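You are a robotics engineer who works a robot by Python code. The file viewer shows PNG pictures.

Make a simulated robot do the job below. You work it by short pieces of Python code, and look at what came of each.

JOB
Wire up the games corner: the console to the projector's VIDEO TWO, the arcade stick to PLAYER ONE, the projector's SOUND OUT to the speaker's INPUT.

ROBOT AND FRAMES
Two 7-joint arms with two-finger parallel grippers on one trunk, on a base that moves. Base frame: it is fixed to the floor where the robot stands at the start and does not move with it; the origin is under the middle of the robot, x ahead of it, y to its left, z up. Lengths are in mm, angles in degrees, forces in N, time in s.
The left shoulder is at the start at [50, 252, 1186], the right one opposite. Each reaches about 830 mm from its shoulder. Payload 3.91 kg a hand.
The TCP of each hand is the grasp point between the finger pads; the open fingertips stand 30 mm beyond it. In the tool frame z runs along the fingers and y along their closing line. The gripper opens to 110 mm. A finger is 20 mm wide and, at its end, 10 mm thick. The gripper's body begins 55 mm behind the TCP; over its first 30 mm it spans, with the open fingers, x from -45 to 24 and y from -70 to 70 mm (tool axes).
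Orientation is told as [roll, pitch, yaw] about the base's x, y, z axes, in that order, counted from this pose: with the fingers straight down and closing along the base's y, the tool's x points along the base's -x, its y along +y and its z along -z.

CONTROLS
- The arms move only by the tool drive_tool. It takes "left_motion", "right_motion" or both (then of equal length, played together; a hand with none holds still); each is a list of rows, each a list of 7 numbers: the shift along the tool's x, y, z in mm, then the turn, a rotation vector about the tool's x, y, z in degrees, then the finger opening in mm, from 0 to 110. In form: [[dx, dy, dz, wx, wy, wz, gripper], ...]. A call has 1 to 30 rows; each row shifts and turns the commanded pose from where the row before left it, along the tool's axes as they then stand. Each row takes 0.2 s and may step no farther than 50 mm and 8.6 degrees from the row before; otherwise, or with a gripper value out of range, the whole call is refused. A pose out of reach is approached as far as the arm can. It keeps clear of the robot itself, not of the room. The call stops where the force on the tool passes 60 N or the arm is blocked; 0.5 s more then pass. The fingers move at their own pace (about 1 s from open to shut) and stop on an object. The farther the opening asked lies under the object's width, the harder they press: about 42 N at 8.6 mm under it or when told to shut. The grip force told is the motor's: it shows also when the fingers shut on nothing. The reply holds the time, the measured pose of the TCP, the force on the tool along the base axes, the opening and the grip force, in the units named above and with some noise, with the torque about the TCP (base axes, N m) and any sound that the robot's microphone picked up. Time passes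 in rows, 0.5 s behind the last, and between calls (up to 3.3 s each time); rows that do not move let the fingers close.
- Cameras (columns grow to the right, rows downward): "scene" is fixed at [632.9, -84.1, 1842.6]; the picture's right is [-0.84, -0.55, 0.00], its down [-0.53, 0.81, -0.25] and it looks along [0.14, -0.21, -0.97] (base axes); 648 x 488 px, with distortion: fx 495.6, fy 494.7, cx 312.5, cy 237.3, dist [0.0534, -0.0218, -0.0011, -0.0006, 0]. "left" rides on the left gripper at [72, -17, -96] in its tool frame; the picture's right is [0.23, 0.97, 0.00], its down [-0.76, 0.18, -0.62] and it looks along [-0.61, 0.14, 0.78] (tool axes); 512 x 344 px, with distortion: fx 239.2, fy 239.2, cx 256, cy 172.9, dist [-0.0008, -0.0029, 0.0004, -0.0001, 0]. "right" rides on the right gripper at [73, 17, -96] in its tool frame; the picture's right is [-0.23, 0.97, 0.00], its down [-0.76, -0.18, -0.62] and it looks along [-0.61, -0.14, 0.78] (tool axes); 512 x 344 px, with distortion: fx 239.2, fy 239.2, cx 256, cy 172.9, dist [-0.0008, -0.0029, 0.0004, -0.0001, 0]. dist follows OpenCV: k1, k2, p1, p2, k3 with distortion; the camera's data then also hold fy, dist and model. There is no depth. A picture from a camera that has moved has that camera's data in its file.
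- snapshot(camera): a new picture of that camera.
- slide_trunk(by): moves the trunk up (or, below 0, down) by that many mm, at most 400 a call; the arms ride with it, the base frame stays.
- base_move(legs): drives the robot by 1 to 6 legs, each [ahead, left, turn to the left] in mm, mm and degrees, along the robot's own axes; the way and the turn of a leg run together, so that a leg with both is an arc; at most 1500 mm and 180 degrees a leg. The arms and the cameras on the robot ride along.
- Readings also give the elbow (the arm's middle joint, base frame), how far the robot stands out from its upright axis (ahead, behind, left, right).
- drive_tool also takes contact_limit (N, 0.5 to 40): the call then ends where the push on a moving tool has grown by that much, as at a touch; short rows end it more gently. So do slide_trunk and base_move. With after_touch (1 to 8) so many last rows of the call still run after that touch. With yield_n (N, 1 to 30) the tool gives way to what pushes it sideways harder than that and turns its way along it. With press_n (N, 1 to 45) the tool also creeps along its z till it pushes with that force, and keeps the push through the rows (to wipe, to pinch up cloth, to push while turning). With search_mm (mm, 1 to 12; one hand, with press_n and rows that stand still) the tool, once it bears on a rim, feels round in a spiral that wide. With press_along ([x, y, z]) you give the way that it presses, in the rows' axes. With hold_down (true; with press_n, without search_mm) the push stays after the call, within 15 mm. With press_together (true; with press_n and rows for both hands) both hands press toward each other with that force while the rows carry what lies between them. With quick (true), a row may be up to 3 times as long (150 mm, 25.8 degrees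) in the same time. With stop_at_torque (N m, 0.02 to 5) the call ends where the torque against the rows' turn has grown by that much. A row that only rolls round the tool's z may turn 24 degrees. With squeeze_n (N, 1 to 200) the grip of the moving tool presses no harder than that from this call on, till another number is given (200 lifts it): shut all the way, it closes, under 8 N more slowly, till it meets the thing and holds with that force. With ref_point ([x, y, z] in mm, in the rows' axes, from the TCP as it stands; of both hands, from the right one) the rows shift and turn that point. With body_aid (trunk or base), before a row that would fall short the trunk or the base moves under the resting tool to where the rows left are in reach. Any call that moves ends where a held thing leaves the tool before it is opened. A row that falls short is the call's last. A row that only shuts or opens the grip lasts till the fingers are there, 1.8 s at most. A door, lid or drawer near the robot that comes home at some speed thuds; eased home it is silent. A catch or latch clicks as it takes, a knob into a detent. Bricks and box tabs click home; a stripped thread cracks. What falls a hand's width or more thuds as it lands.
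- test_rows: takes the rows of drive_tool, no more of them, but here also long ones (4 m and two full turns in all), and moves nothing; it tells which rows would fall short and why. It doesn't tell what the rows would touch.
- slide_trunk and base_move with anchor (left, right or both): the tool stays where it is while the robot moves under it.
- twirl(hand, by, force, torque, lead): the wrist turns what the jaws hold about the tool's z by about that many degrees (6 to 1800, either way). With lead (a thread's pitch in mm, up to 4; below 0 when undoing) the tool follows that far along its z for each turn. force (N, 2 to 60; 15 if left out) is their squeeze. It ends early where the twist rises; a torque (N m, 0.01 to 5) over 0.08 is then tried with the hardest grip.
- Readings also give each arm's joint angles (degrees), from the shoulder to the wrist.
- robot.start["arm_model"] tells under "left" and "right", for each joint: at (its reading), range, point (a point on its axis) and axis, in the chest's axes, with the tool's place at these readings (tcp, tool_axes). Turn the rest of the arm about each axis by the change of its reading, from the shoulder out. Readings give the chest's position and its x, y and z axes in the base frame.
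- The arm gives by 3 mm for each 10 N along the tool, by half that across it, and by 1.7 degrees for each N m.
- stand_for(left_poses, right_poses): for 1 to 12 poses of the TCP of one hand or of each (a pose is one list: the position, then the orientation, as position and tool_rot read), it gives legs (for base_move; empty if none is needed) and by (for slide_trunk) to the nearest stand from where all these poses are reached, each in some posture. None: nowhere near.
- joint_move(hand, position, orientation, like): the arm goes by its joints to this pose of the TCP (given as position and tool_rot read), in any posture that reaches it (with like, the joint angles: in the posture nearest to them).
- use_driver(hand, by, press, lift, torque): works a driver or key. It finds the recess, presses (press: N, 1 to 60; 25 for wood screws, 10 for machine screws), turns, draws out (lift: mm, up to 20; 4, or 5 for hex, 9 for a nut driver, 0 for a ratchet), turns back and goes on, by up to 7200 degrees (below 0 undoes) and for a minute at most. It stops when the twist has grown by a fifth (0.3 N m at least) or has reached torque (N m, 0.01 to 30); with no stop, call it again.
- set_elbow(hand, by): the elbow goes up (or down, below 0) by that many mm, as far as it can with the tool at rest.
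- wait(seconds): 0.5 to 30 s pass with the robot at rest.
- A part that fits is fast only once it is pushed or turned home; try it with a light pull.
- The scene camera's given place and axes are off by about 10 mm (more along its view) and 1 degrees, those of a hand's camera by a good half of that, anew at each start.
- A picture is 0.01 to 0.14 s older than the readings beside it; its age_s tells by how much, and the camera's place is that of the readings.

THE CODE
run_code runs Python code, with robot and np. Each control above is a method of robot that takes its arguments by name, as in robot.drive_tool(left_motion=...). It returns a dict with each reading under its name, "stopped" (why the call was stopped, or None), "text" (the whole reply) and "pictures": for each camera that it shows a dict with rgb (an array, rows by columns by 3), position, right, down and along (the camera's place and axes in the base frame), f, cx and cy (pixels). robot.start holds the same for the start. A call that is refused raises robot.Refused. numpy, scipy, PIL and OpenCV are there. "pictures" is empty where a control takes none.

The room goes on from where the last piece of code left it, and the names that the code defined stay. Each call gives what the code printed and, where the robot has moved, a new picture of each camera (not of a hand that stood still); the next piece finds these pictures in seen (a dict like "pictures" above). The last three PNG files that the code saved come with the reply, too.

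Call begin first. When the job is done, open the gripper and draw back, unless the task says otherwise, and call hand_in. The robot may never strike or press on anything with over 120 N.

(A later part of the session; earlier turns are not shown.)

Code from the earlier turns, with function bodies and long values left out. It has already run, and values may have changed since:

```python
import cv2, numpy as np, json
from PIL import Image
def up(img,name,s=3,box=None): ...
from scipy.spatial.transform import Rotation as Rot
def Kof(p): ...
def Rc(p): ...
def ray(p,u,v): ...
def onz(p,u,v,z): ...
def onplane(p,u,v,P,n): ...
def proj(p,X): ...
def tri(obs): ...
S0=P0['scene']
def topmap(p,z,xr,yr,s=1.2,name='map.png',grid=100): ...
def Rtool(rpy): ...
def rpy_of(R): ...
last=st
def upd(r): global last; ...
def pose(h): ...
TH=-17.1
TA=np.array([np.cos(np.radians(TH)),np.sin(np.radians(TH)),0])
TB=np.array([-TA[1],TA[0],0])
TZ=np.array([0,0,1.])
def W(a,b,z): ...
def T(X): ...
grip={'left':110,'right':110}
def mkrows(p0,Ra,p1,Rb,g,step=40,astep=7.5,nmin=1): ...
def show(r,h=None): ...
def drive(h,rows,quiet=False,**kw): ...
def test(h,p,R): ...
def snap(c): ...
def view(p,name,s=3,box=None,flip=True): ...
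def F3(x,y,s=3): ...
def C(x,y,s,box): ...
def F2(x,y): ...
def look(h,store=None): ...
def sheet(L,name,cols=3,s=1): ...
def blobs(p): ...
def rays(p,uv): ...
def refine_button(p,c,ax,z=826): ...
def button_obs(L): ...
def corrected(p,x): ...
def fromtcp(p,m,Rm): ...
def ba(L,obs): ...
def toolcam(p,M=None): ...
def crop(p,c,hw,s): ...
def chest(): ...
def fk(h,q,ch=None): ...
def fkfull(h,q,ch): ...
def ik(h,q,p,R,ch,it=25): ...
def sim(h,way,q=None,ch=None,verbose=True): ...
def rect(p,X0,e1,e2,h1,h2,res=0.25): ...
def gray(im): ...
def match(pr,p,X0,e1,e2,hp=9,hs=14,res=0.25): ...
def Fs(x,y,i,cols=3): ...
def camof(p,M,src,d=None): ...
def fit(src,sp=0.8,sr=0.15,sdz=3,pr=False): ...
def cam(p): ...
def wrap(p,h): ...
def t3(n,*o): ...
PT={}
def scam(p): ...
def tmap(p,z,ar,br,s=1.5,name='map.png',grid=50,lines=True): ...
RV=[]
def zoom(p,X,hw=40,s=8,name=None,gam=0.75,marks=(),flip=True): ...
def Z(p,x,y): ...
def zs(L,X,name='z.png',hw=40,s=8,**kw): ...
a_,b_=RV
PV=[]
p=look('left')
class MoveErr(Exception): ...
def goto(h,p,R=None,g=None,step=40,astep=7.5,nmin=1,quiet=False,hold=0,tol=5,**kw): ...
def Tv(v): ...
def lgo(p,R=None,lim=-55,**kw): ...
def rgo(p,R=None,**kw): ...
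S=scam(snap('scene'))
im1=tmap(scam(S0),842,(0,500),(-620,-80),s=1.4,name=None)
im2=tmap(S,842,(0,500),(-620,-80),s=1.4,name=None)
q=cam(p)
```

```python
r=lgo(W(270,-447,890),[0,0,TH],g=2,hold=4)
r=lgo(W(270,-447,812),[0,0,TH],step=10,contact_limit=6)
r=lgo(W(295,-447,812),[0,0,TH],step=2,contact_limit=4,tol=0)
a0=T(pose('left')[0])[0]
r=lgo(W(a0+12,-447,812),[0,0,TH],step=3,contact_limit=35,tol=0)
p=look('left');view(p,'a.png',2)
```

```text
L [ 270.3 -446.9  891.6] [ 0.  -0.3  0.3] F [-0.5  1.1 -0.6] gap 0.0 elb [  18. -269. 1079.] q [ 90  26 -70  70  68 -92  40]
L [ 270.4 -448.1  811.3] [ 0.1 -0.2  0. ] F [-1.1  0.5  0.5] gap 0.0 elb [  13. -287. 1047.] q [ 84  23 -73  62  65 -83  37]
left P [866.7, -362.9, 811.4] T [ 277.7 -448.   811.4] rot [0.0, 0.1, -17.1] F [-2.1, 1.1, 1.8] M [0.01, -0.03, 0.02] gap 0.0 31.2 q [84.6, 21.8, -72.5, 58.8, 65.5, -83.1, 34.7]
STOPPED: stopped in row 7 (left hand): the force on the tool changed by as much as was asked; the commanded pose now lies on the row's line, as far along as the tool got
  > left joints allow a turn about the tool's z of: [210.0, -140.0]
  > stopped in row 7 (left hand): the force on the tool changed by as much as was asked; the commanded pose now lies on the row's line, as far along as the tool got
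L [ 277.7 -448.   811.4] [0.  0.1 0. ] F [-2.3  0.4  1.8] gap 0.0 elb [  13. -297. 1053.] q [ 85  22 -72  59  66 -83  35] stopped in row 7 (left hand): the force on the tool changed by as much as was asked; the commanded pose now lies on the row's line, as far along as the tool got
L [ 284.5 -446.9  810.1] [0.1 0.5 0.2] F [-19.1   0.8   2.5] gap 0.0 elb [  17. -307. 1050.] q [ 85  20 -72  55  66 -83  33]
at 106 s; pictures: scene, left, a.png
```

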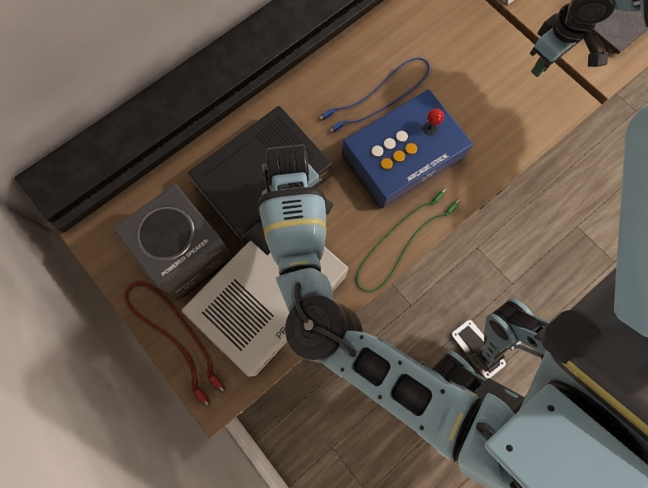

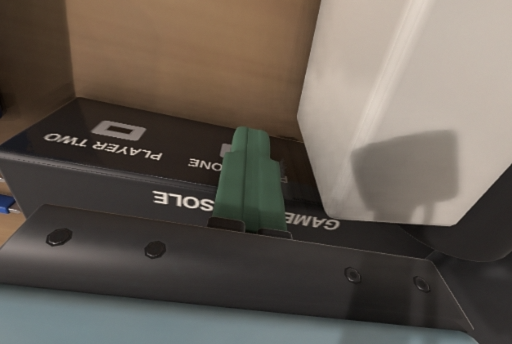

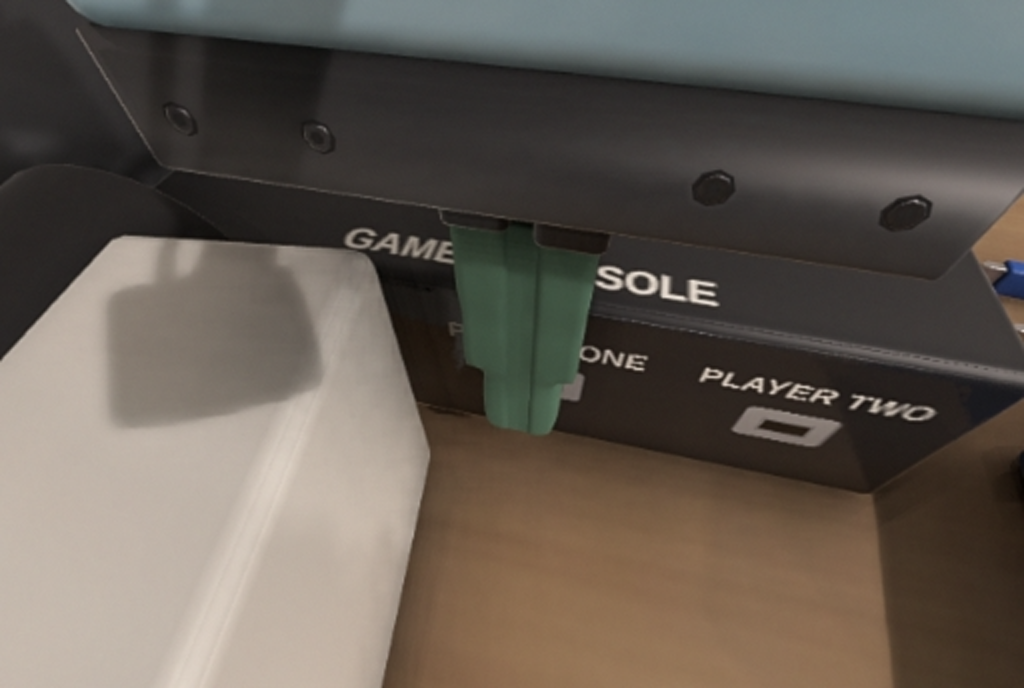

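```python
r=drive('left',[[-3,0,0,0,0,0,2]]*5,contact_limit=20)
r=drive('left',[[-3,0,0,0,0,0,2]]*5,contact_limit=20)
r=drive('left',[[4,0,0,0,0,0,2]]*3)
r=lgo(W(300,-450,920),[0,0,TH],g=90,step=25)
p=look('left');view(p,'a.png',2)
```

```text
left P [888.1, -368.5, 808.7] T [ 299.8 -447.1  808.7] rot [0.0, 0.7, -17.1] F [-18.4, 5.6, -0.3] M [-0.09, -0.07, 0.12] gap 0.0 31.6 q [86.4, 16.7, -72.0, 47.2, 65.9, -81.8, 28.6]
  > left joints allow a turn about the tool's z of: [200.0, -150.0]
left P [901.5, -371.8, 811.1] T [ 313.6 -446.3  811.1] rot [0.0, 0.7, -17.1] F [-17.8, 5.7, 0.3] M [-0.11, -0.09, 0.05] gap 0.0 31.9 q [88.0, 12.5, -71.5, 38.0, 66.1, -80.6, 23.9]
  > left joints allow a turn about the tool's z of: [190.0, -150.0]
left P [896.1, -369.7, 811.5] T [ 307.8 -445.9  811.5] rot [0.0, 0.2, -17.2] F [-0.2, -0.2, 0.4] M [-0.02, 0.01, -0.01] gap 0.0 31.8 q [87.1, 15.3, -71.4, 44.3, 65.5, -81.4, 26.9]
  > left joints allow a turn about the tool's z of: [200.0, -150.0]
L [ 299.4 -450.2  919.7] [-0.1 -0.1 -0.1] F [ 0.2 -0.3  0.2] gap 90.6 elb [  30. -298. 1099.] q [ 94  22 -69  60  69 -94  35]
at 111 s; pictures: scene, left, a.png
```

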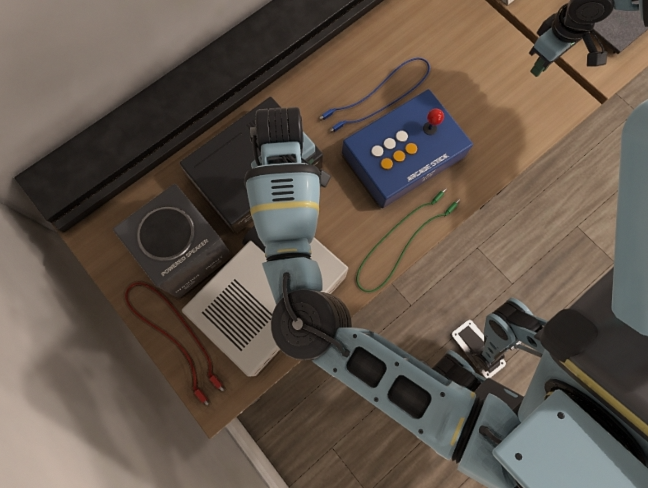

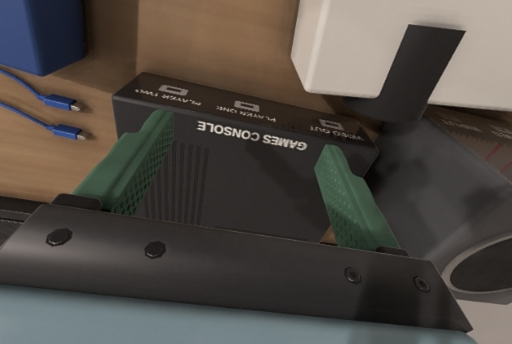

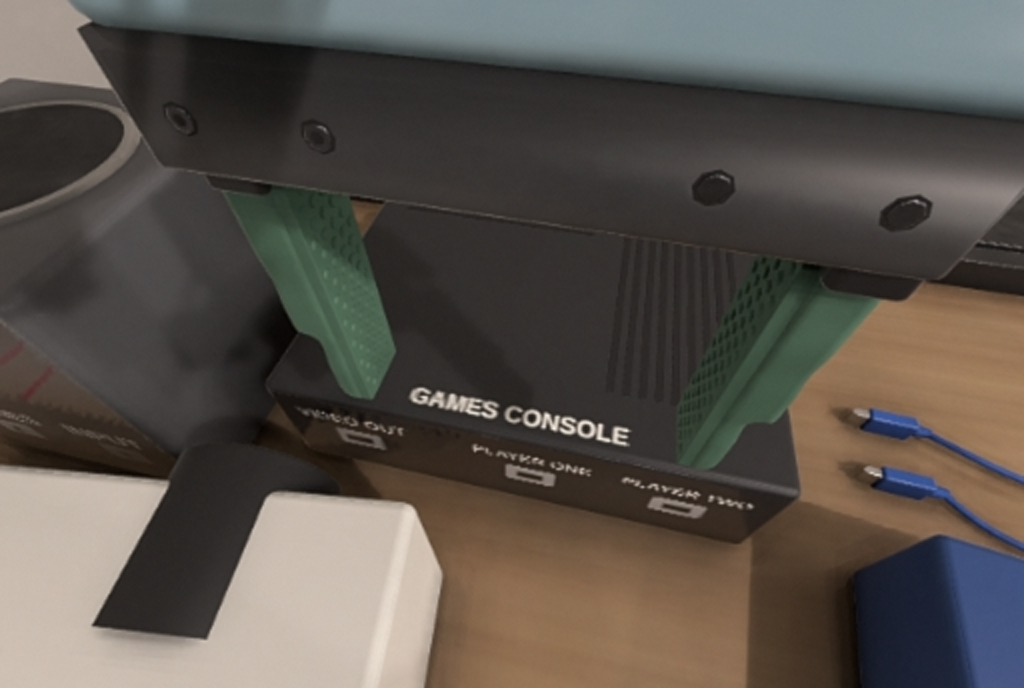

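```python
q=cam(p)
print('prj BR',T(onz(q,*F2(414,503),842)),'notch',T(onz(q,*F2(272,492),842)),'lens R',T(onz(q,*F2(340,490),820)),'con FR',T(onz(q,*F2(800,496),813)),'con FL',T(onz(q,*F2(268,385),813)))
r=lgo(W(301,-406,900),[0,0,TH],g=2,hold=5)
r=lgo(W(301,-406,835),[0,0,TH],step=8,contact_limit=6)
r=lgo(W(275,-406,835),[0,0,TH],step=2,contact_limit=4,tol=0)
a0=T(pose('left')[0])[0]
r=lgo(W(a0-42,-410,835),[0,0,TH],step=3,contact_limit=35,tol=0)
p=look('left')
```

```text
prj BR [ 277.25 -415.84  842.  ] notch [ 268.9  -362.88  842.  ] lens R [ 281.99 -377.55  820.  ] con FR [ 327.67 -570.13  813.  ] con FL [ 325.94 -314.78  813.  ]
L [ 300.9 -406.2  900.9] [0.  0.  0.1] F [ 0.2  1.1 -0.2] gap 0.0 elb [  19. -274. 1090.] q [ 92  26 -69  60  69 -92  30]
L [ 301.  -406.1  832.3] [0.  0.1 0.1] F [-0.2  0.   0.5] gap 0.0 elb [  18. -290. 1066.] q [ 87  23 -69  53  66 -85  27]
left P [891.3, -326.4, 836.2] T [ 290.5 -405.9  836.2] rot [0.0, 0.0, -16.9] F [1.1, 0.8, -0.6] M [-0.01, 0.0, 0.0] gap 0.0 31.5 q [86.9, 25.5, -71.2, 58.2, 67.4, -84.8, 30.3]
STOPPED: stopped in row 8 (left hand): the force on the tool changed by as much as was asked; the commanded pose now lies on the row's line, as far along as the tool got
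  > left joints allow a turn about the tool's z of: [200.0, -150.0]
  > stopped in row 8 (left hand): the force on the tool changed by as much as was asked; the commanded pose now lies on the row's line, as far along as the tool got
L [ 290.5 -405.9  836.2] [0.  0.  0.2] F [ 0.8  1.1 -0.6] gap 0.0 elb [  13. -278. 1065.] q [ 87  26 -71  58  67 -85  30] stopped in row 8 (left hand): the force on the tool changed by as much as was asked; the commanded pose now lies on the row's line, as far along as the tool got
L [ 252.9 -412.5  836.9] [-0.1 -0.4  0. ] F [12.8 -2.   2.8] gap 0.0 elb [  -5. -247. 1058.] q [ 84  32 -71  73  66 -86  38]
at 121 s; pictures: scene, left
```

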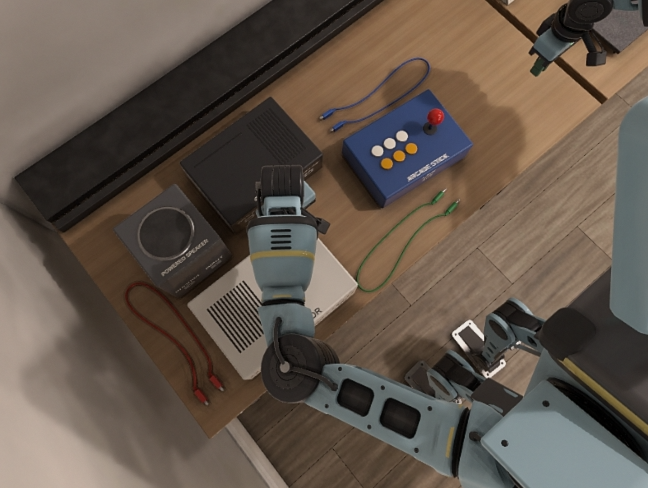

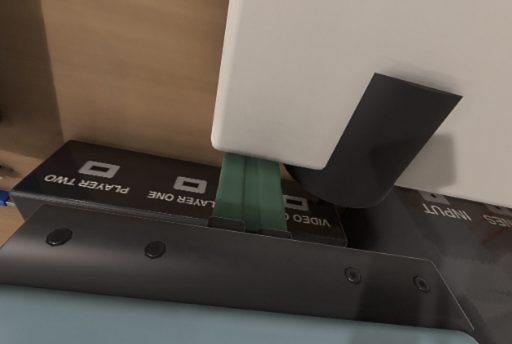

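```python
r=drive('left',[[2.5,0,0,0,0,0,2]]*4,contact_limit=20,quiet=True)
r=lgo(W(262,-412,838),[0,0,TH],step=5)
r=lgo(W(262,-412,930),[0,0,TH],step=25)
r=lgo(W(190,-330,940),[0,-10,TH],g=70)
p=look('left');view(p,'a.png',2)
print(robot.test_rows(left_motion=mkrows(*pose('left'),W(240,-207,930),Rtool([0,-30,TH]),70))['text'])
```

```text
L [ 256.5 -408.4  835.1] [0.3 0.4 0.1] F [ 0.5  0.4 -0.5] gap 0.0 elb [  -4. -248. 1056.] q [ 84  30 -70  70  66 -87  37]
Traceback (most recent call last):
  File "code36", line 3, in <module>
    r=lgo(W(262,-412,838),[0,0,TH],step=5)
  File "code32", line 20, in lgo
    r=goto('left',p,R,**kw)
  File "code32", line 16, in goto
    if tol and (e>tol or ea>3 or r.get('stopped') or 'out of reach' in r['text']): raise MoveErr('missed by %.1f mm %.1f deg'%(e,ea))
                                                                                   ^^^^^^^^^^^^^^^^^^^^^^^^^^^^^^^^^^^^^^^^^^^^^^^^^^
MoveErr: missed by 7.1 mm 0.5 deg
at 124 s; pictures: scene, left
```

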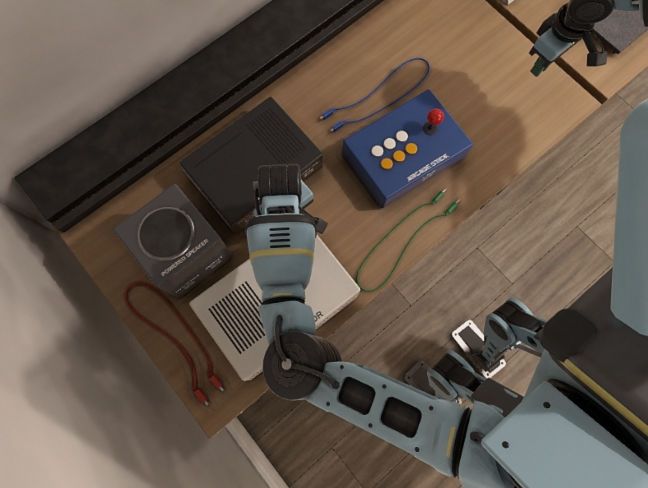

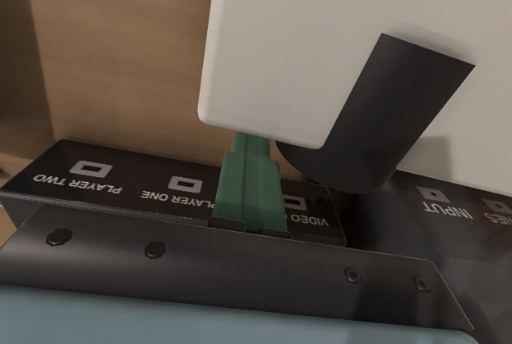

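```python
r=lgo(W(262,-412,930),[0,0,TH],step=25)
r=lgo(W(190,-330,940),[0,-10,TH],g=70)
p=look('left');view(p,'a.png',2)
print(robot.test_rows(left_motion=mkrows(*pose('left'),W(240,-207,930),Rtool([0,-30,TH]),70))['text'])
```

```text
L [ 262.  -411.6  930.1] [ 0.1  0.1 -0.1] F [-0.8  0.2 -0.8] gap 0.0 elb [   5. -241. 1095.] q [ 91  32 -68  76  71 -96  39]
L [ 190.5 -331.6  937.5] [ -0.2 -10.2   0. ] F [1.2 0.5 0.4] gap 70.0 elb [ -84. -136. 1100.] q [ 84  55 -65 104  69 -88  44]
every row is in reach
at 126 s; pictures: scene, left, a.png
```

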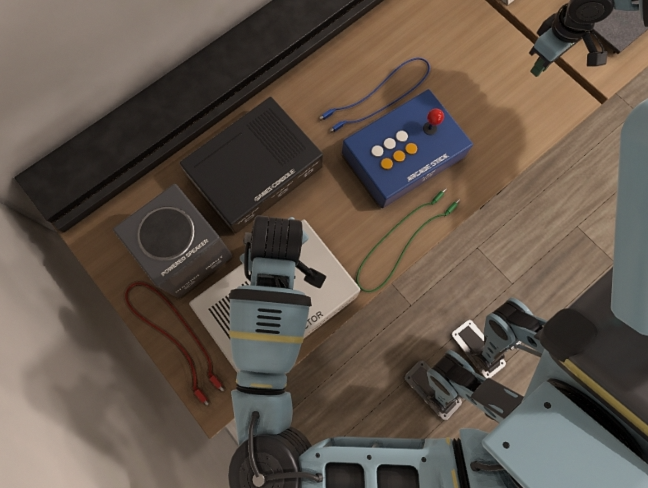

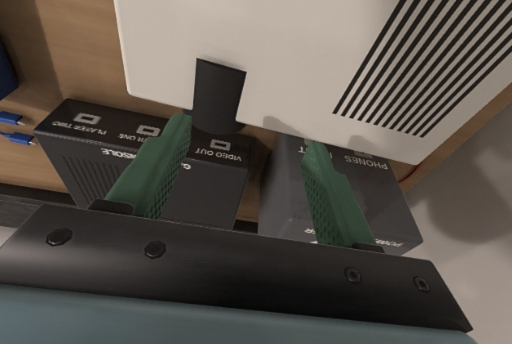

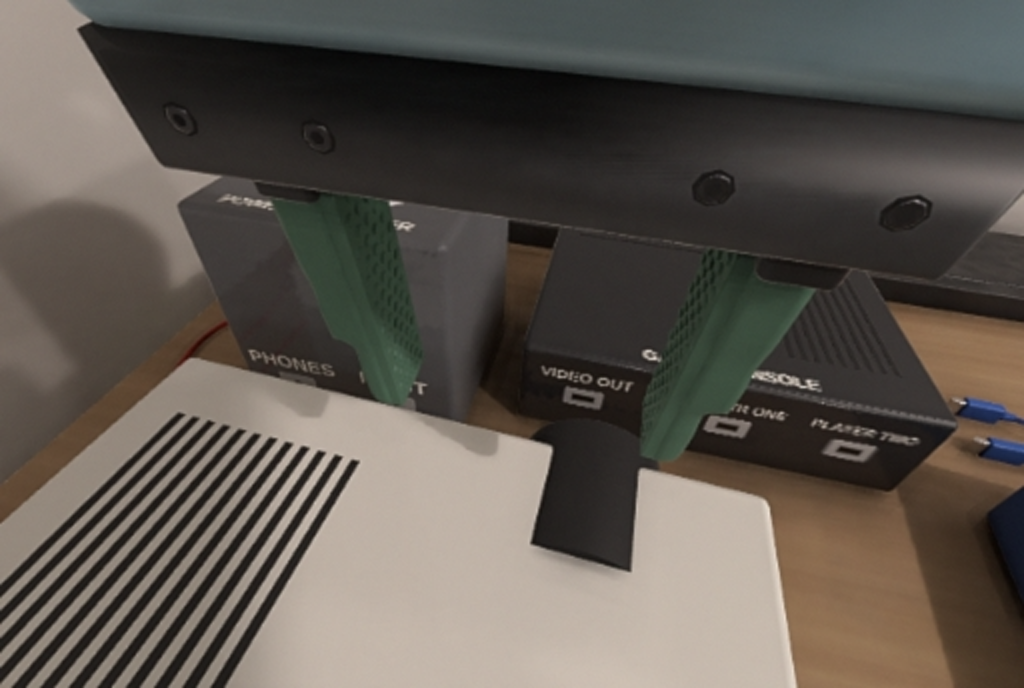

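```python
q=cam(p)
print('prj BR',T(onz(q,*F2(768,498),842)),'BL',T(onz(q,*F2(190,357),842)),'lens',T(onz(q,*F2(590,420),848)))
r=upd(robot.set_elbow(hand='left',by=-70));print(T(r['left_elbow']))
r=lgo(W(215,-207,930),[0,-30,TH],g=60)
Rs=Rtool([0,-30,TH])
def tipto(tip,R,d=28.3): return np.array(tip)-R[:,2]*d
r=lgo(tipto(W(268,-207,870),Rs),Rs,step=15,contact_limit=6)
r=lgo(tipto(W(268,-207,815),Rs),Rs,step=8,contact_limit=6)
r=lgo(tipto(W(290,-207,815),Rs),Rs,step=2,contact_limit=4,tol=0)
p=look('left');view(p,'a.png',2)
```

```text
prj BR [ 228.88 -436.2   842.  ] BL [ 236.8  -153.07  842.  ] lens [ 245.64 -358.09  848.  ]
[ -86.81 -166.07 1038.6 ]
L [ 215.  -206.2  930.6] [  0.1 -30.2   0.3] F [-0.2  0.1 -0.3] gap 60.3 elb [-169. -102. 1065.] q [ 53  64 -31 103  56 -71  27]
L [ 253.2 -208.6  893. ] [  0.1 -29.9  -0.2] F [0.4 1.1 0. ] gap 60.3 elb [-138. -128. 1037.] q [ 57  56 -34  92  52 -68  21]
L [ 254.3 -204.7  840.6] [  0.1 -30.1  -0.3] F [ 1.3 -0.4  2. ] gap 60.1 elb [-141. -138. 1019.] q [ 53  53 -35  87  50 -62  20]
left P [923.9, -127.7, 839.7] T [ 263.2 -206.4  839.7] rot [-0.3, -29.8, -16.8] F [-0.8, 0.1, 0.1] M [0.0, 0.03, 0.03] gap 60.1 0.2 q [55.0, 51.3, -35.8, 83.8, 49.5, -62.3, 18.6]
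STOPPED: stopped in row 7 (left hand): the force on the tool changed by as much as was asked; the commanded pose now lies on the row's line, as far along as the tool got
  > left joints allow a turn about the tool's z of: [200.0, -270.0]
  > stopped in row 7 (left hand): the force on the tool changed by as much as was asked; the commanded pose now lies on the row's line, as far along as the tool got
L [ 263.2 -206.4  839.7] [ -0.3 -29.8   0.3] F [-0.8 -0.1  0.1] gap 60.1 elb [-134. -146. 1017.] q [ 55  51 -36  84  50 -62  19] stopped in row 7 (left hand): the force on the tool changed by as much as was asked; the commanded pose now lies on the row's line, as far along as the tool got
at 136 s; pictures: scene, left, a.png
```

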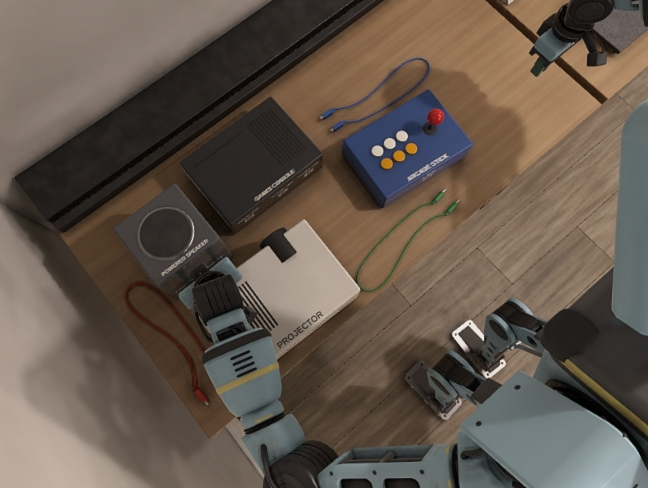

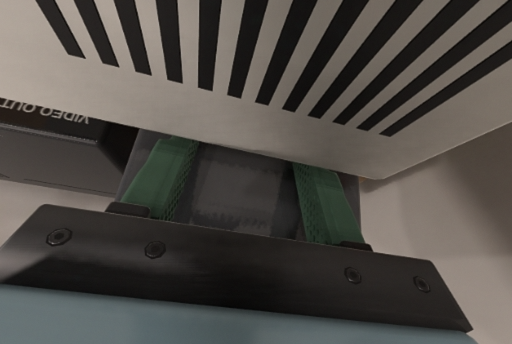

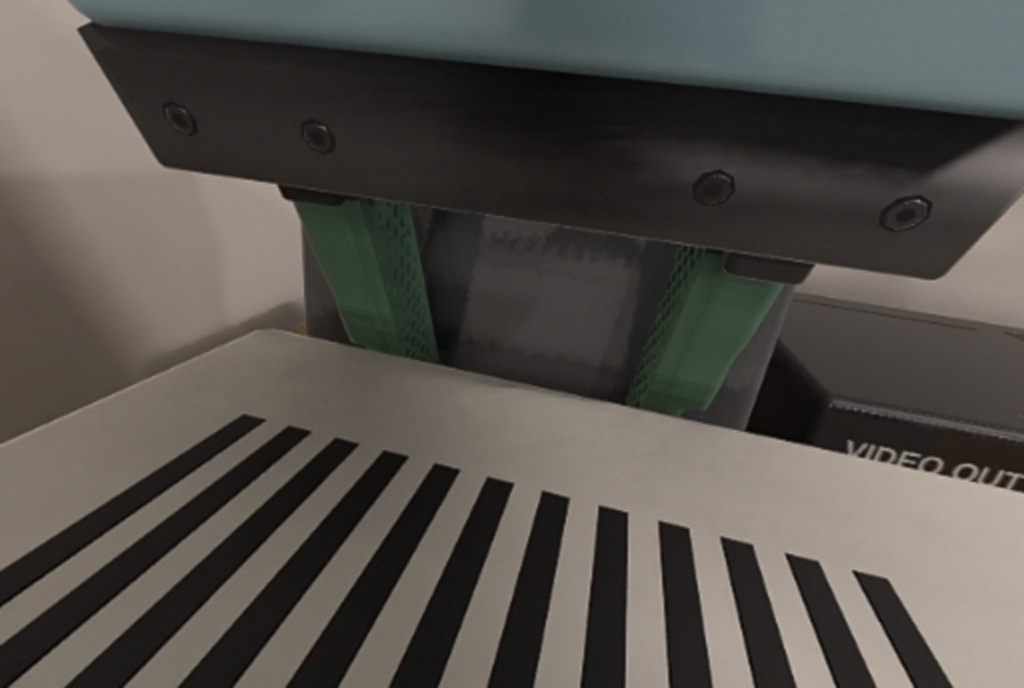

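```python
def shift(h,d,n=None,step=3,g=None,**kw):
    "shift by d given in table axes"
    R=pose(h)[1];dw=d[0]*TA+d[1]*TB+d[2]*TZ
    if n is None: n=int(max(1,np.ceil(np.linalg.norm(d)/step)))
    g=grip[h] if g is None else g
    hold=kw.pop('hold',0)
    r=upd(robot.drive_tool(**{h+'_motion':[[float(x) for x in R.T@dw/n]+[0,0,0,g]]*n+[[0,0,0,0,0,0,g]]*hold},**kw));grip[h]=g
    rep(h,r);return r
def rep(h,r):
    extra=[l for l in r['text'].split('\n') if not l.startswith(('left_','right_','t:','trunk travel','robot x','stands out','chest','left joints allow','right joints allow'))]
    print(h[0].upper(),T(r[h+'_position']).round(1),(np.array(r[h+'_tool_rot'])-[0,0,TH]).round(1),'F',Tv(r.get(h+'_mean force',r[h+'_contact_force'])).round(1),'M',Tv(r[h+'_torque']).round(2),'gap',r[h+'_finger_gap'],r[h+'_gripper_force'],*extra)
r=shift('left',(14,0,0),contact_limit=25)
r=shift('left',(14,0,0),contact_limit=15)
p=look('left');view(p,'a.png',2)
```

```text
L [ 272.5 -206.   838.9] [ -0.3 -28.7   0.4] F [-15.5   0.8  -0.3] M [-0.02  0.32  0.1 ] gap 60.1 0.1
L [ 285.4 -205.4  839. ] [ -0.2 -28.7   0.4] F [-14.9   0.9   0. ] M [0.02 0.34 0.14] gap 59.9 0.0
at 139 s; pictures: scene, left, a.png
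```

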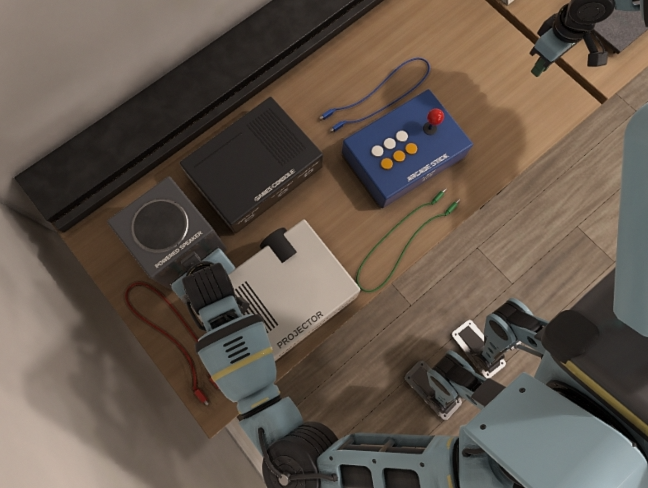

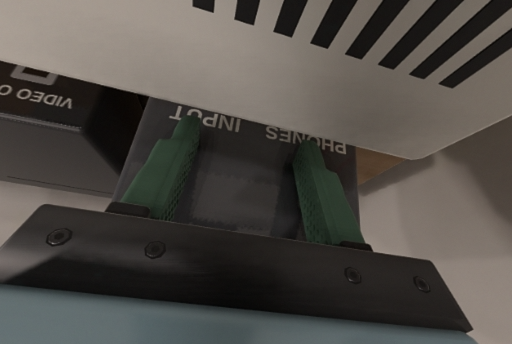

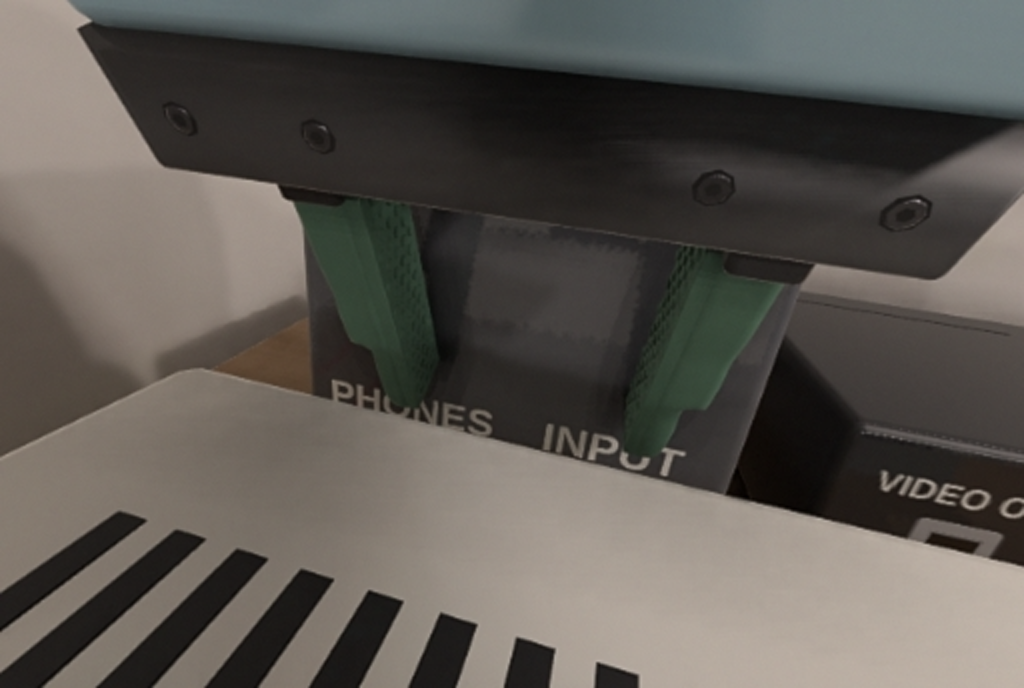

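```python
r=shift('left',(15,0,0),contact_limit=15)
r=shift('left',(-20,0,0),step=4)
r=lgo(W(255,-207,930),Rs,step=25)
r=lgo(W(200,-280,940),[0,-10,TH],g=90)
p=look('left');view(p,'a.png',2)
S=scam(snap('scene'))
im1=tmap(scam(S0),902,(0,550),(-620,-80),s=1.4,name=None);im2=tmap(S,902,(0,550),(-620,-80),s=1.4,name=None)
Image.fromarray(np.hstack([im1,im2])).save('map.png')
```

```text
L [ 299.4 -206.   839.4] [ -0.2 -28.7   0.4] F [-15.   -0.2   1.3] M [0.   0.34 0.1 ] gap 59.9 0.1
L [ 286.1 -206.7  840.3] [ -0.3 -29.8   0.3] F [ 0.6 -0.3 -0.9] M [ 0.04 -0.04 -0.02] gap 59.9 0.1
L [ 254.  -207.3  930.1] [  0.4 -30.3   0.1] F [-0.4 -0.7  0.3] gap 59.9 elb [-135. -125. 1045.] q [ 59  56 -32  94  53 -73  21]
L [ 201.4 -279.4  941.4] [ 0.1 -9.8 -0.4] F [ 0.3 -0.5  0.1] gap 90.1 elb [-101. -148. 1045.] q [ 67  50 -37  99  60 -99  30]
at 144 s; pictures: scene, left, a.png, map.png
```

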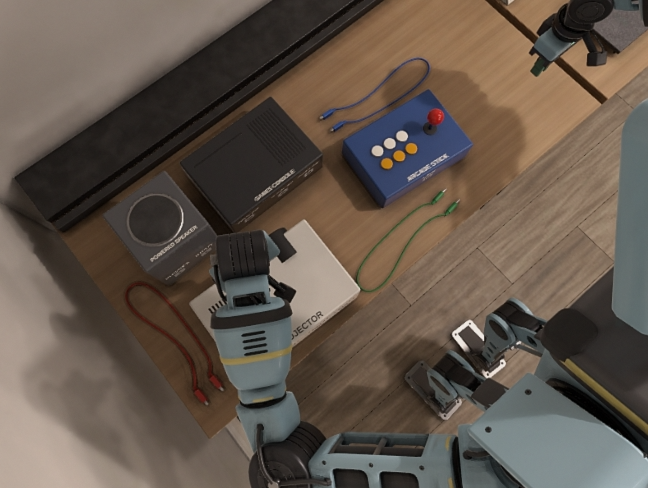

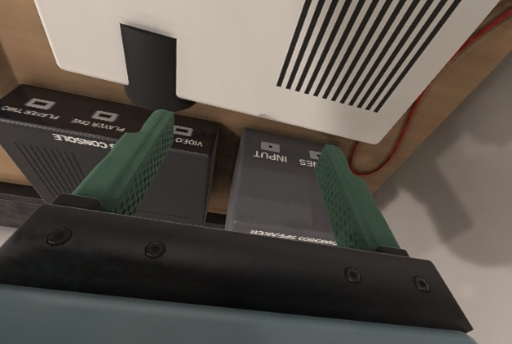

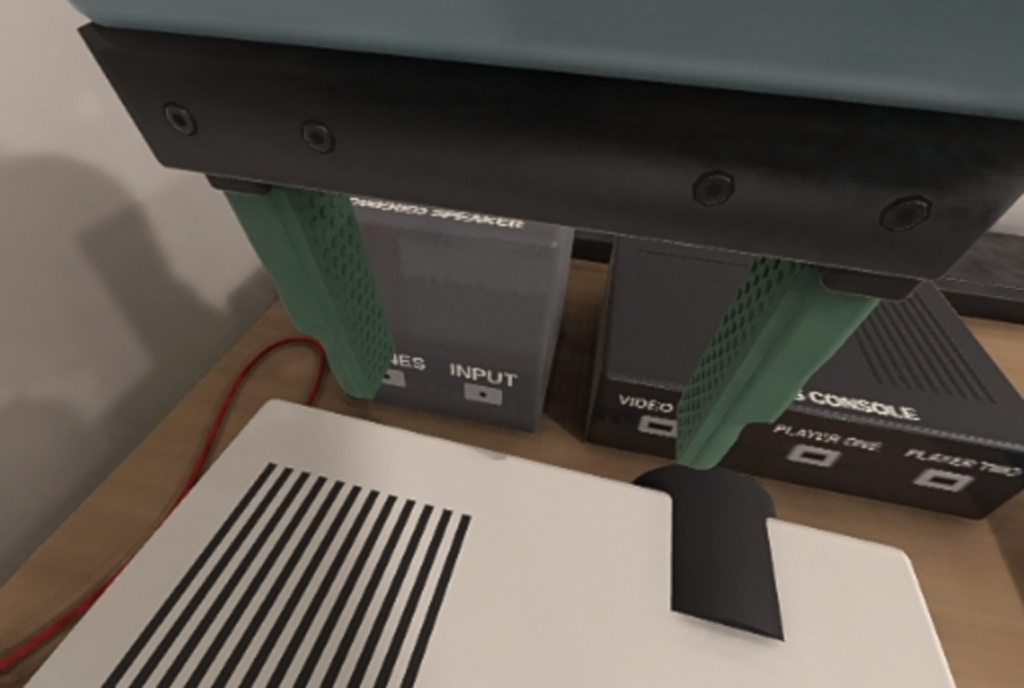

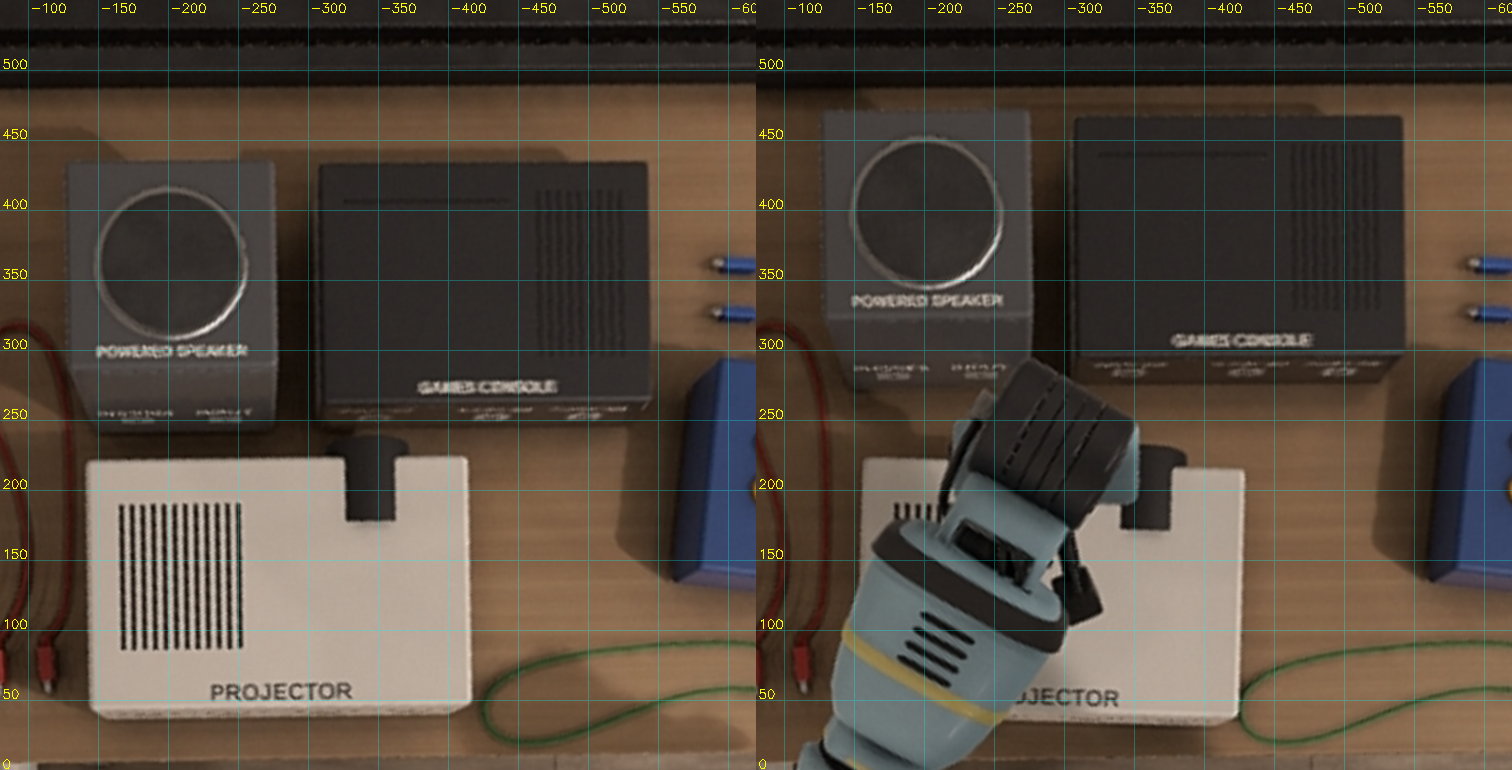

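```python
def Rt_(roll=0,pitch=0,yaw=0): return Rtool([roll,pitch,TH+yaw])
def RT(tilt_b=0,yaw=0,tilt_a=0):
    "yaw about vertical first, then tilt about table a, then about table b"
    return Rot.from_rotvec(TB*np.radians(tilt_b)).as_matrix()@Rot.from_rotvec(TA*np.radians(tilt_a)).as_matrix()@Rtool([0,0,TH+yaw])
r=lgo(W(130,-180,900),Rt_(0,-5,0),g=28)
r=upd(robot.set_elbow(hand='left',by=-30));print(T(r['left_elbow']))
Rg=Rt_(-8,0,3.6)
r=lgo(tipto(W(94.5,-85,860),Rg),Rg)
r=lgo(tipto(W(94.5,-87,785),Rg),Rg,step=15,hold=1,contact_limit=8)
p=look('left');zoom(p,W(94,-80,755),60,7,'a.png',marks=[W(81.3,-83.3,759),W(82.5,-93.9,759),W(107.1,-81.9,760),W(107.8,-92.2,760)]);
```

```text
L [ 128.3 -179.5  898.6] [-0.3 -5.3  0.1] F [-0.1 -0.4  0.5] gap 27.8 elb [-186.  -92. 1079.] q [ 51  68 -32 101  70 -88  22]
[-181.37 -100.16 1051.4 ]
L [ 94.2 -80.4 887.4] [-7.9 -0.3  3.9] F [0.2 0.3 0.6] gap 27.8 elb [-216.  -82. 1086.] q [ 38  71 -15  85  80 -89   4]
L [ 95.8 -83.1 813.3] [-7.7  0.3  3.7] F [ 1.4 -0.3  0.3] gap 27.8 elb [-207.  -96. 1047.] q [ 37  65 -19  79  74 -84   1]
at 150 s; pictures: scene, left, a.png
```

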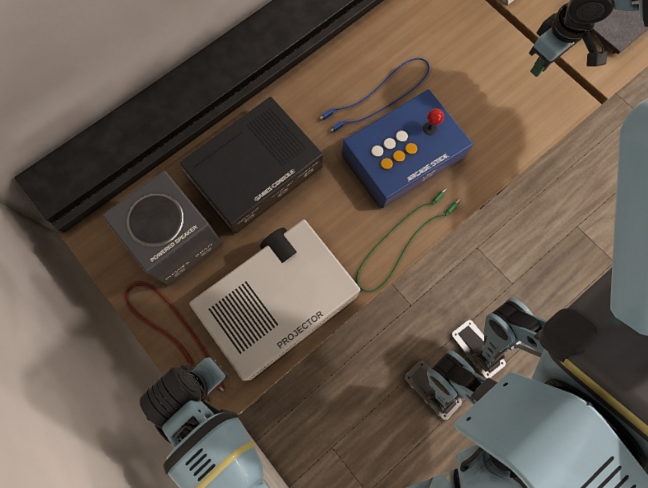

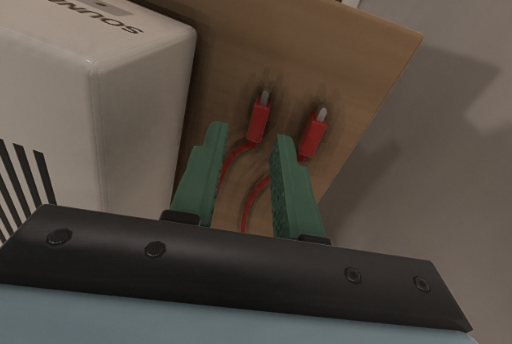

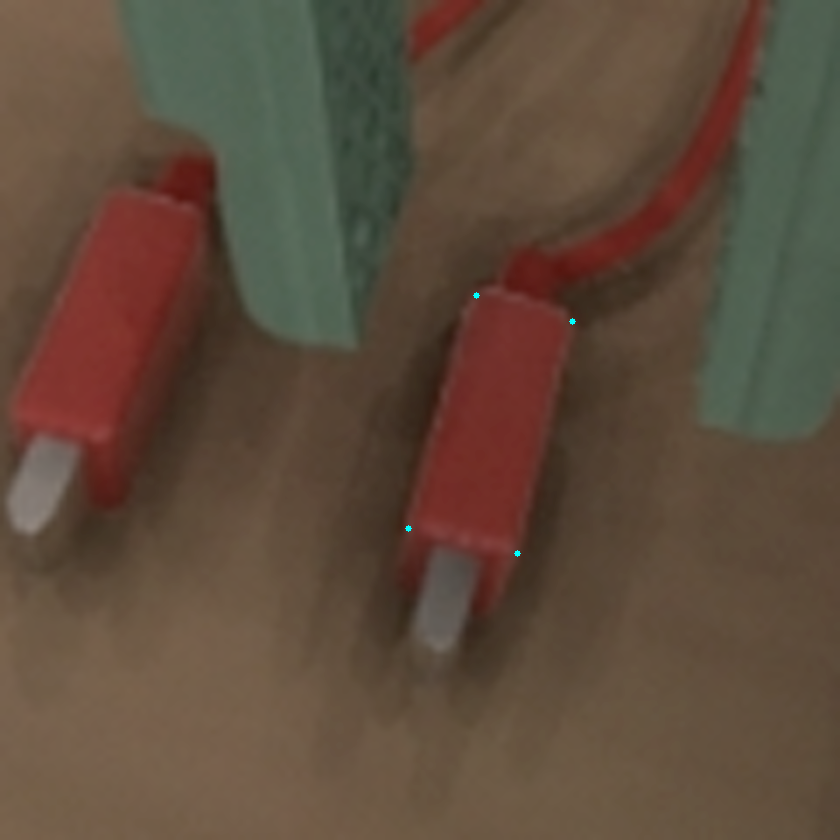

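```python
r=lgo(tipto(W(94.5,-88,751),Rg),Rg,step=8,contact_limit=5)
def close(h,n=25,g=0):
    r=upd(robot.drive_tool(**{h+'_motion':[[0,0,0,0,0,0,g]]*3},squeeze_n=n));grip[h]=g;rep(h,r);return r
def opn(h,g,n=2):
    r=upd(robot.drive_tool(**{h+'_motion':[[0,0,0,0,0,0,g]]*n}));grip[h]=g;rep(h,r);return r
r=close('left',20)
r=shift('left',(0,0,40),step=10)
p=look('left');zoom(p,p['tcp']+p['Rt'][:,2]*28,60,7,'a.png');
```

```text
L [ 92.6 -86.2 779.4] [-8.2 -0.1  3.6] F [-0.1  0.2  0.9] gap 27.8 elb [-210. -106. 1034.] q [ 36  62 -20  76  73 -80  -2]
L [ 93.4 -84.  778.6] [-8.2 -0.1  3.6] F [0.1 0.1 0.2] M [-0.02 -0.01 -0.02] gap 10.1 20.5
L [ 92.7 -85.3 820.7] [-8.1 -0.2  3.5] F [ 0.2 -0.   0. ] M [-0.02  0.01 -0.01] gap 10.1 19.6
at 155 s; pictures: scene, left, a.png
```

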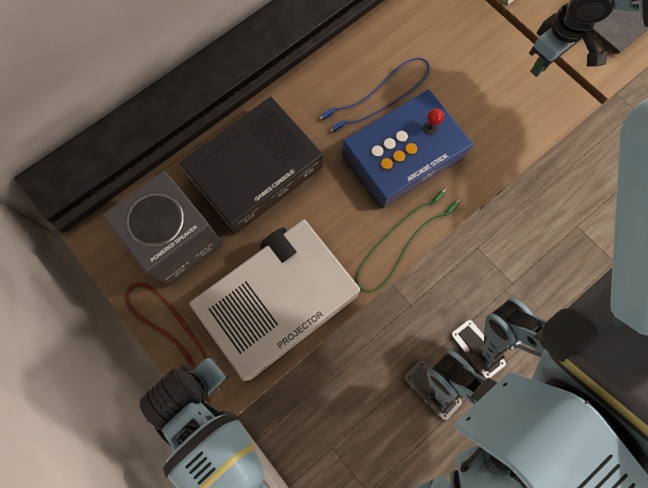

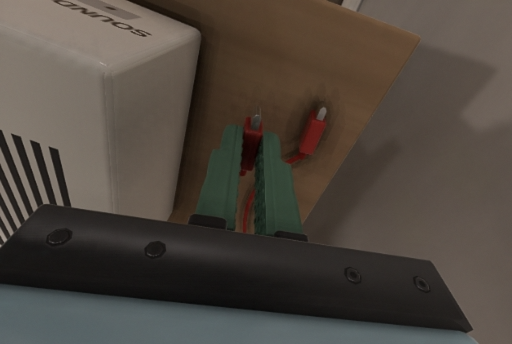

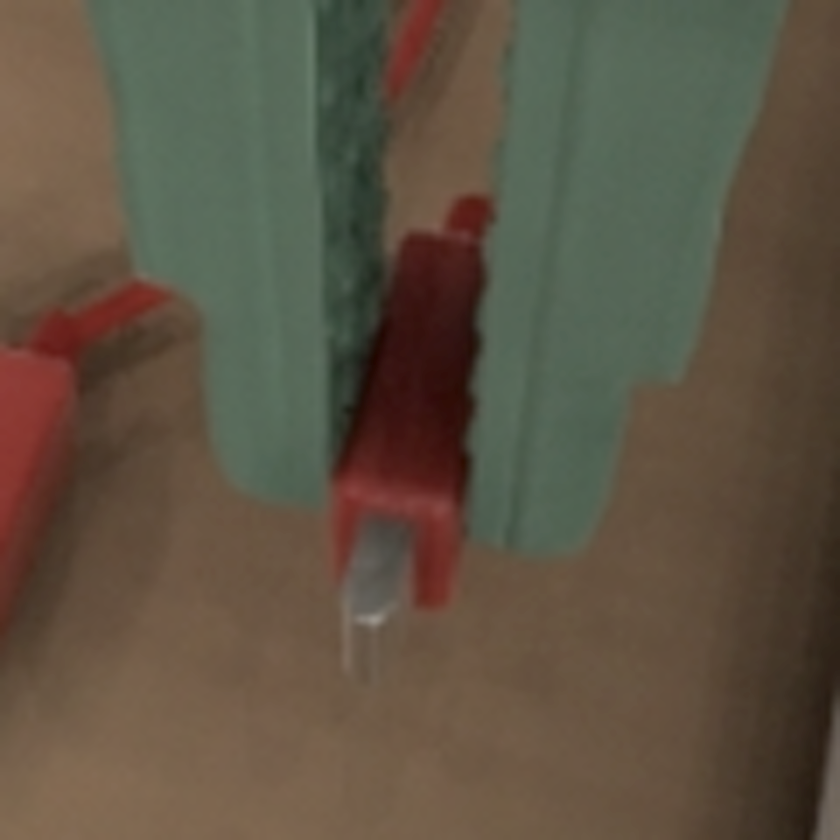

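```python
r=lgo(W(100,-88,915),Rg,step=25)
r=lgo(W(130,-200,915),Rt_(0,0,40),step=25)
r=lgo(W(130,-290,915),Rt_(0,0,90),step=25)
Rp=RT(-52,90)
print(robot.test_rows(left_motion=mkrows(*pose('left'),tipto(W(135,-290,875),Rp),Rp,0))['text'])
sim('left',[(tipto(W(135,-290,875),Rp),Rp)])
```

```text
L [100.9 -88.  914.6] [-7.8  0.1  3.6] F [-0.2  0.2 -0.5] gap 10.0 elb [-208.  -81. 1088.] q [ 42  71 -15  86  79 -94   6]
L [ 128.  -201.1  915.3] [-0.1  0.1 40. ] F [0.2 0.2 0.3] gap 10.1 elb [-160. -114. 1045.] q [  51   59  -24  100   65 -104   61]
L [ 130.6 -288.8  914.9] [ 0.1  0.3 90. ] F [ 0.5  0.1 -0.2] gap 10.1 elb [-127. -132. 1043.] q [  60   55  -38  107   66 -104  126]
every row is in reach
sim [ 113. -290.  892.] q [ 19.  73. -27. 132.   9. -52. 159.] elbow [-255.  -81. 1075.] max b -81 min z 1045 err 0.0
at 160 s; pictures: scene, left
```

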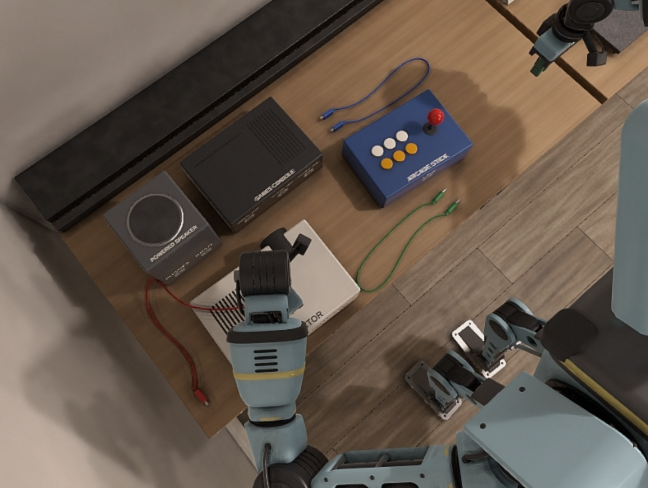

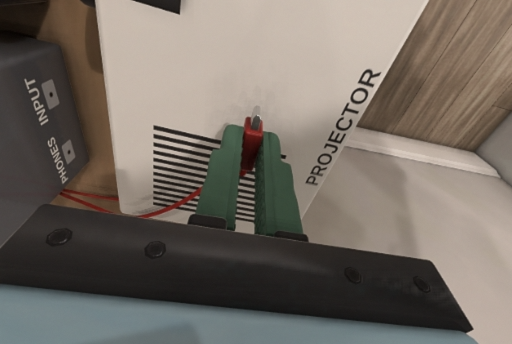

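```python
r=lgo(tipto(W(135,-290,880),RT(-26,90)),RT(-26,90),step=20,astep=5)
r=lgo(tipto(W(135,-290,872),Rp),Rp,step=20,astep=5)
r=shift('left',(0,0,-26),step=1.5,contact_limit=2.5)
p=look('left');view(p,'a.png',2)
```

```text
L [ 122.4 -290.9  904.4] [-26.3  -0.1  90. ] F [-0.1  0.1 -0.3] gap 10.1 elb [-198.  -96. 1060.] q [ 43  67 -33 125  48 -76 136]
L [ 114.3 -290.   890.7] [-51.6  -0.3  89.6] F [ 0.1  0.  -0.5] gap 10.1 elb [-253.  -81. 1073.] q [ 19  72 -28 132   9 -52 158]
L [ 113.  -290.   872.2] [-51.6  -0.3  89.6] F [0.6 0.4 1.5] M [0.05 0.01 0.04] gap 10.0 20.1 stopped in row 15 (left hand): the force on the tool changed by as much as was asked; the commanded pose now lies on the row's line, as far along as the tool got
at 167 s; pictures: scene, left, a.png
```

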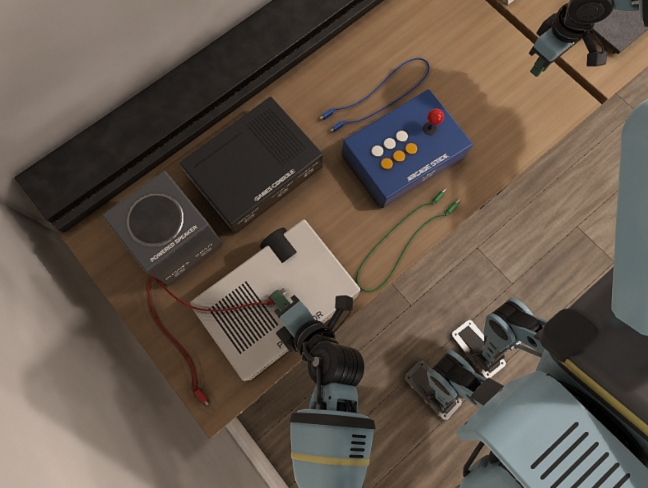

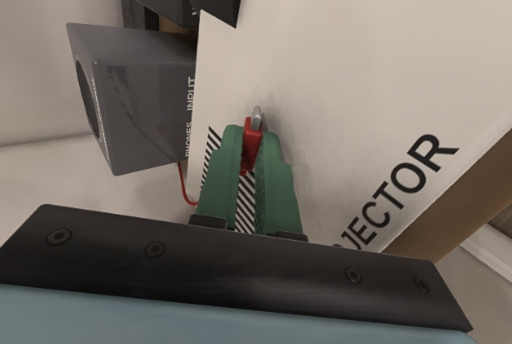

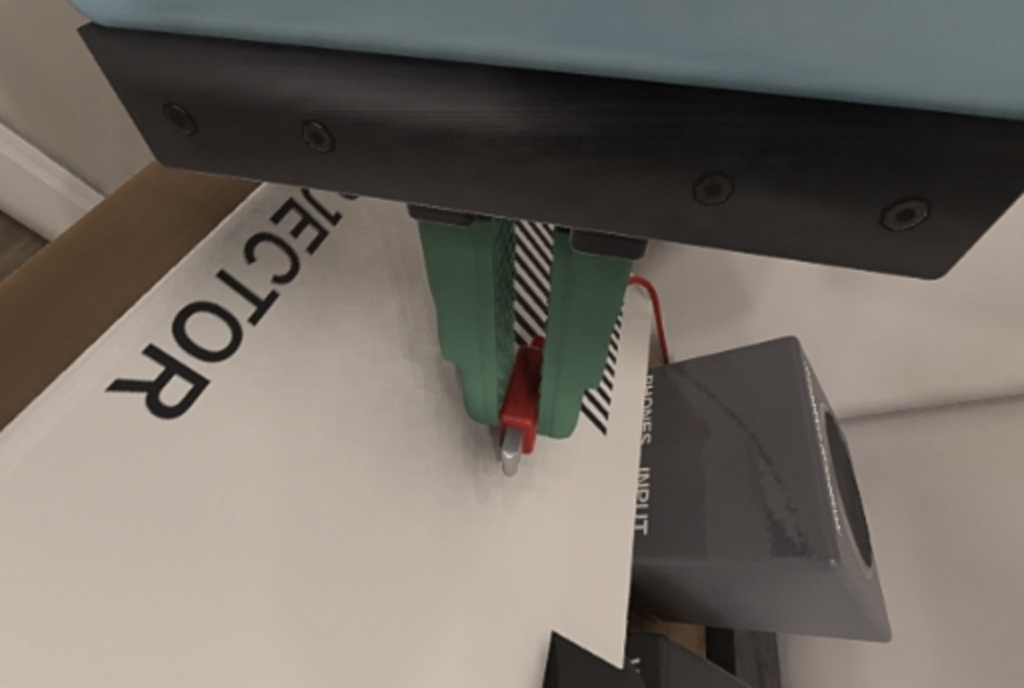

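```python
u=np.array([np.cos(np.radians(52)),0,np.sin(np.radians(52))])
r=shift('left',u*4.5,n=1,g=18,hold=2)
p1=look('left')
r=shift('left',(-22,0,3),step=3)
p2=look('left')
r=shift('left',(-10,0,35),step=10)
p3=look('left')
zs([p1,p2,p3],W(138,-290,848),hw=50,s=5)
```

```text
L [ 116.5 -289.5  875.6] [-51.6  -0.3  89.6] F [0.1 0.  0.4] M [-0.   -0.03  0.  ] gap 18.1 0.1
L [  93.3 -289.7  879.5] [-51.6  -0.3  89.6] F [-0.6 -0.2 -0.5] M [-0.   -0.02  0.02] gap 18.1 0.2
L [  83.9 -289.   913.3] [-51.5  -0.2  89.6] F [-0.6  1.1  0.1] M [ 0.01  0.   -0.01] gap 18.1 0.0
at 170 s; pictures: scene, left, z.png
```

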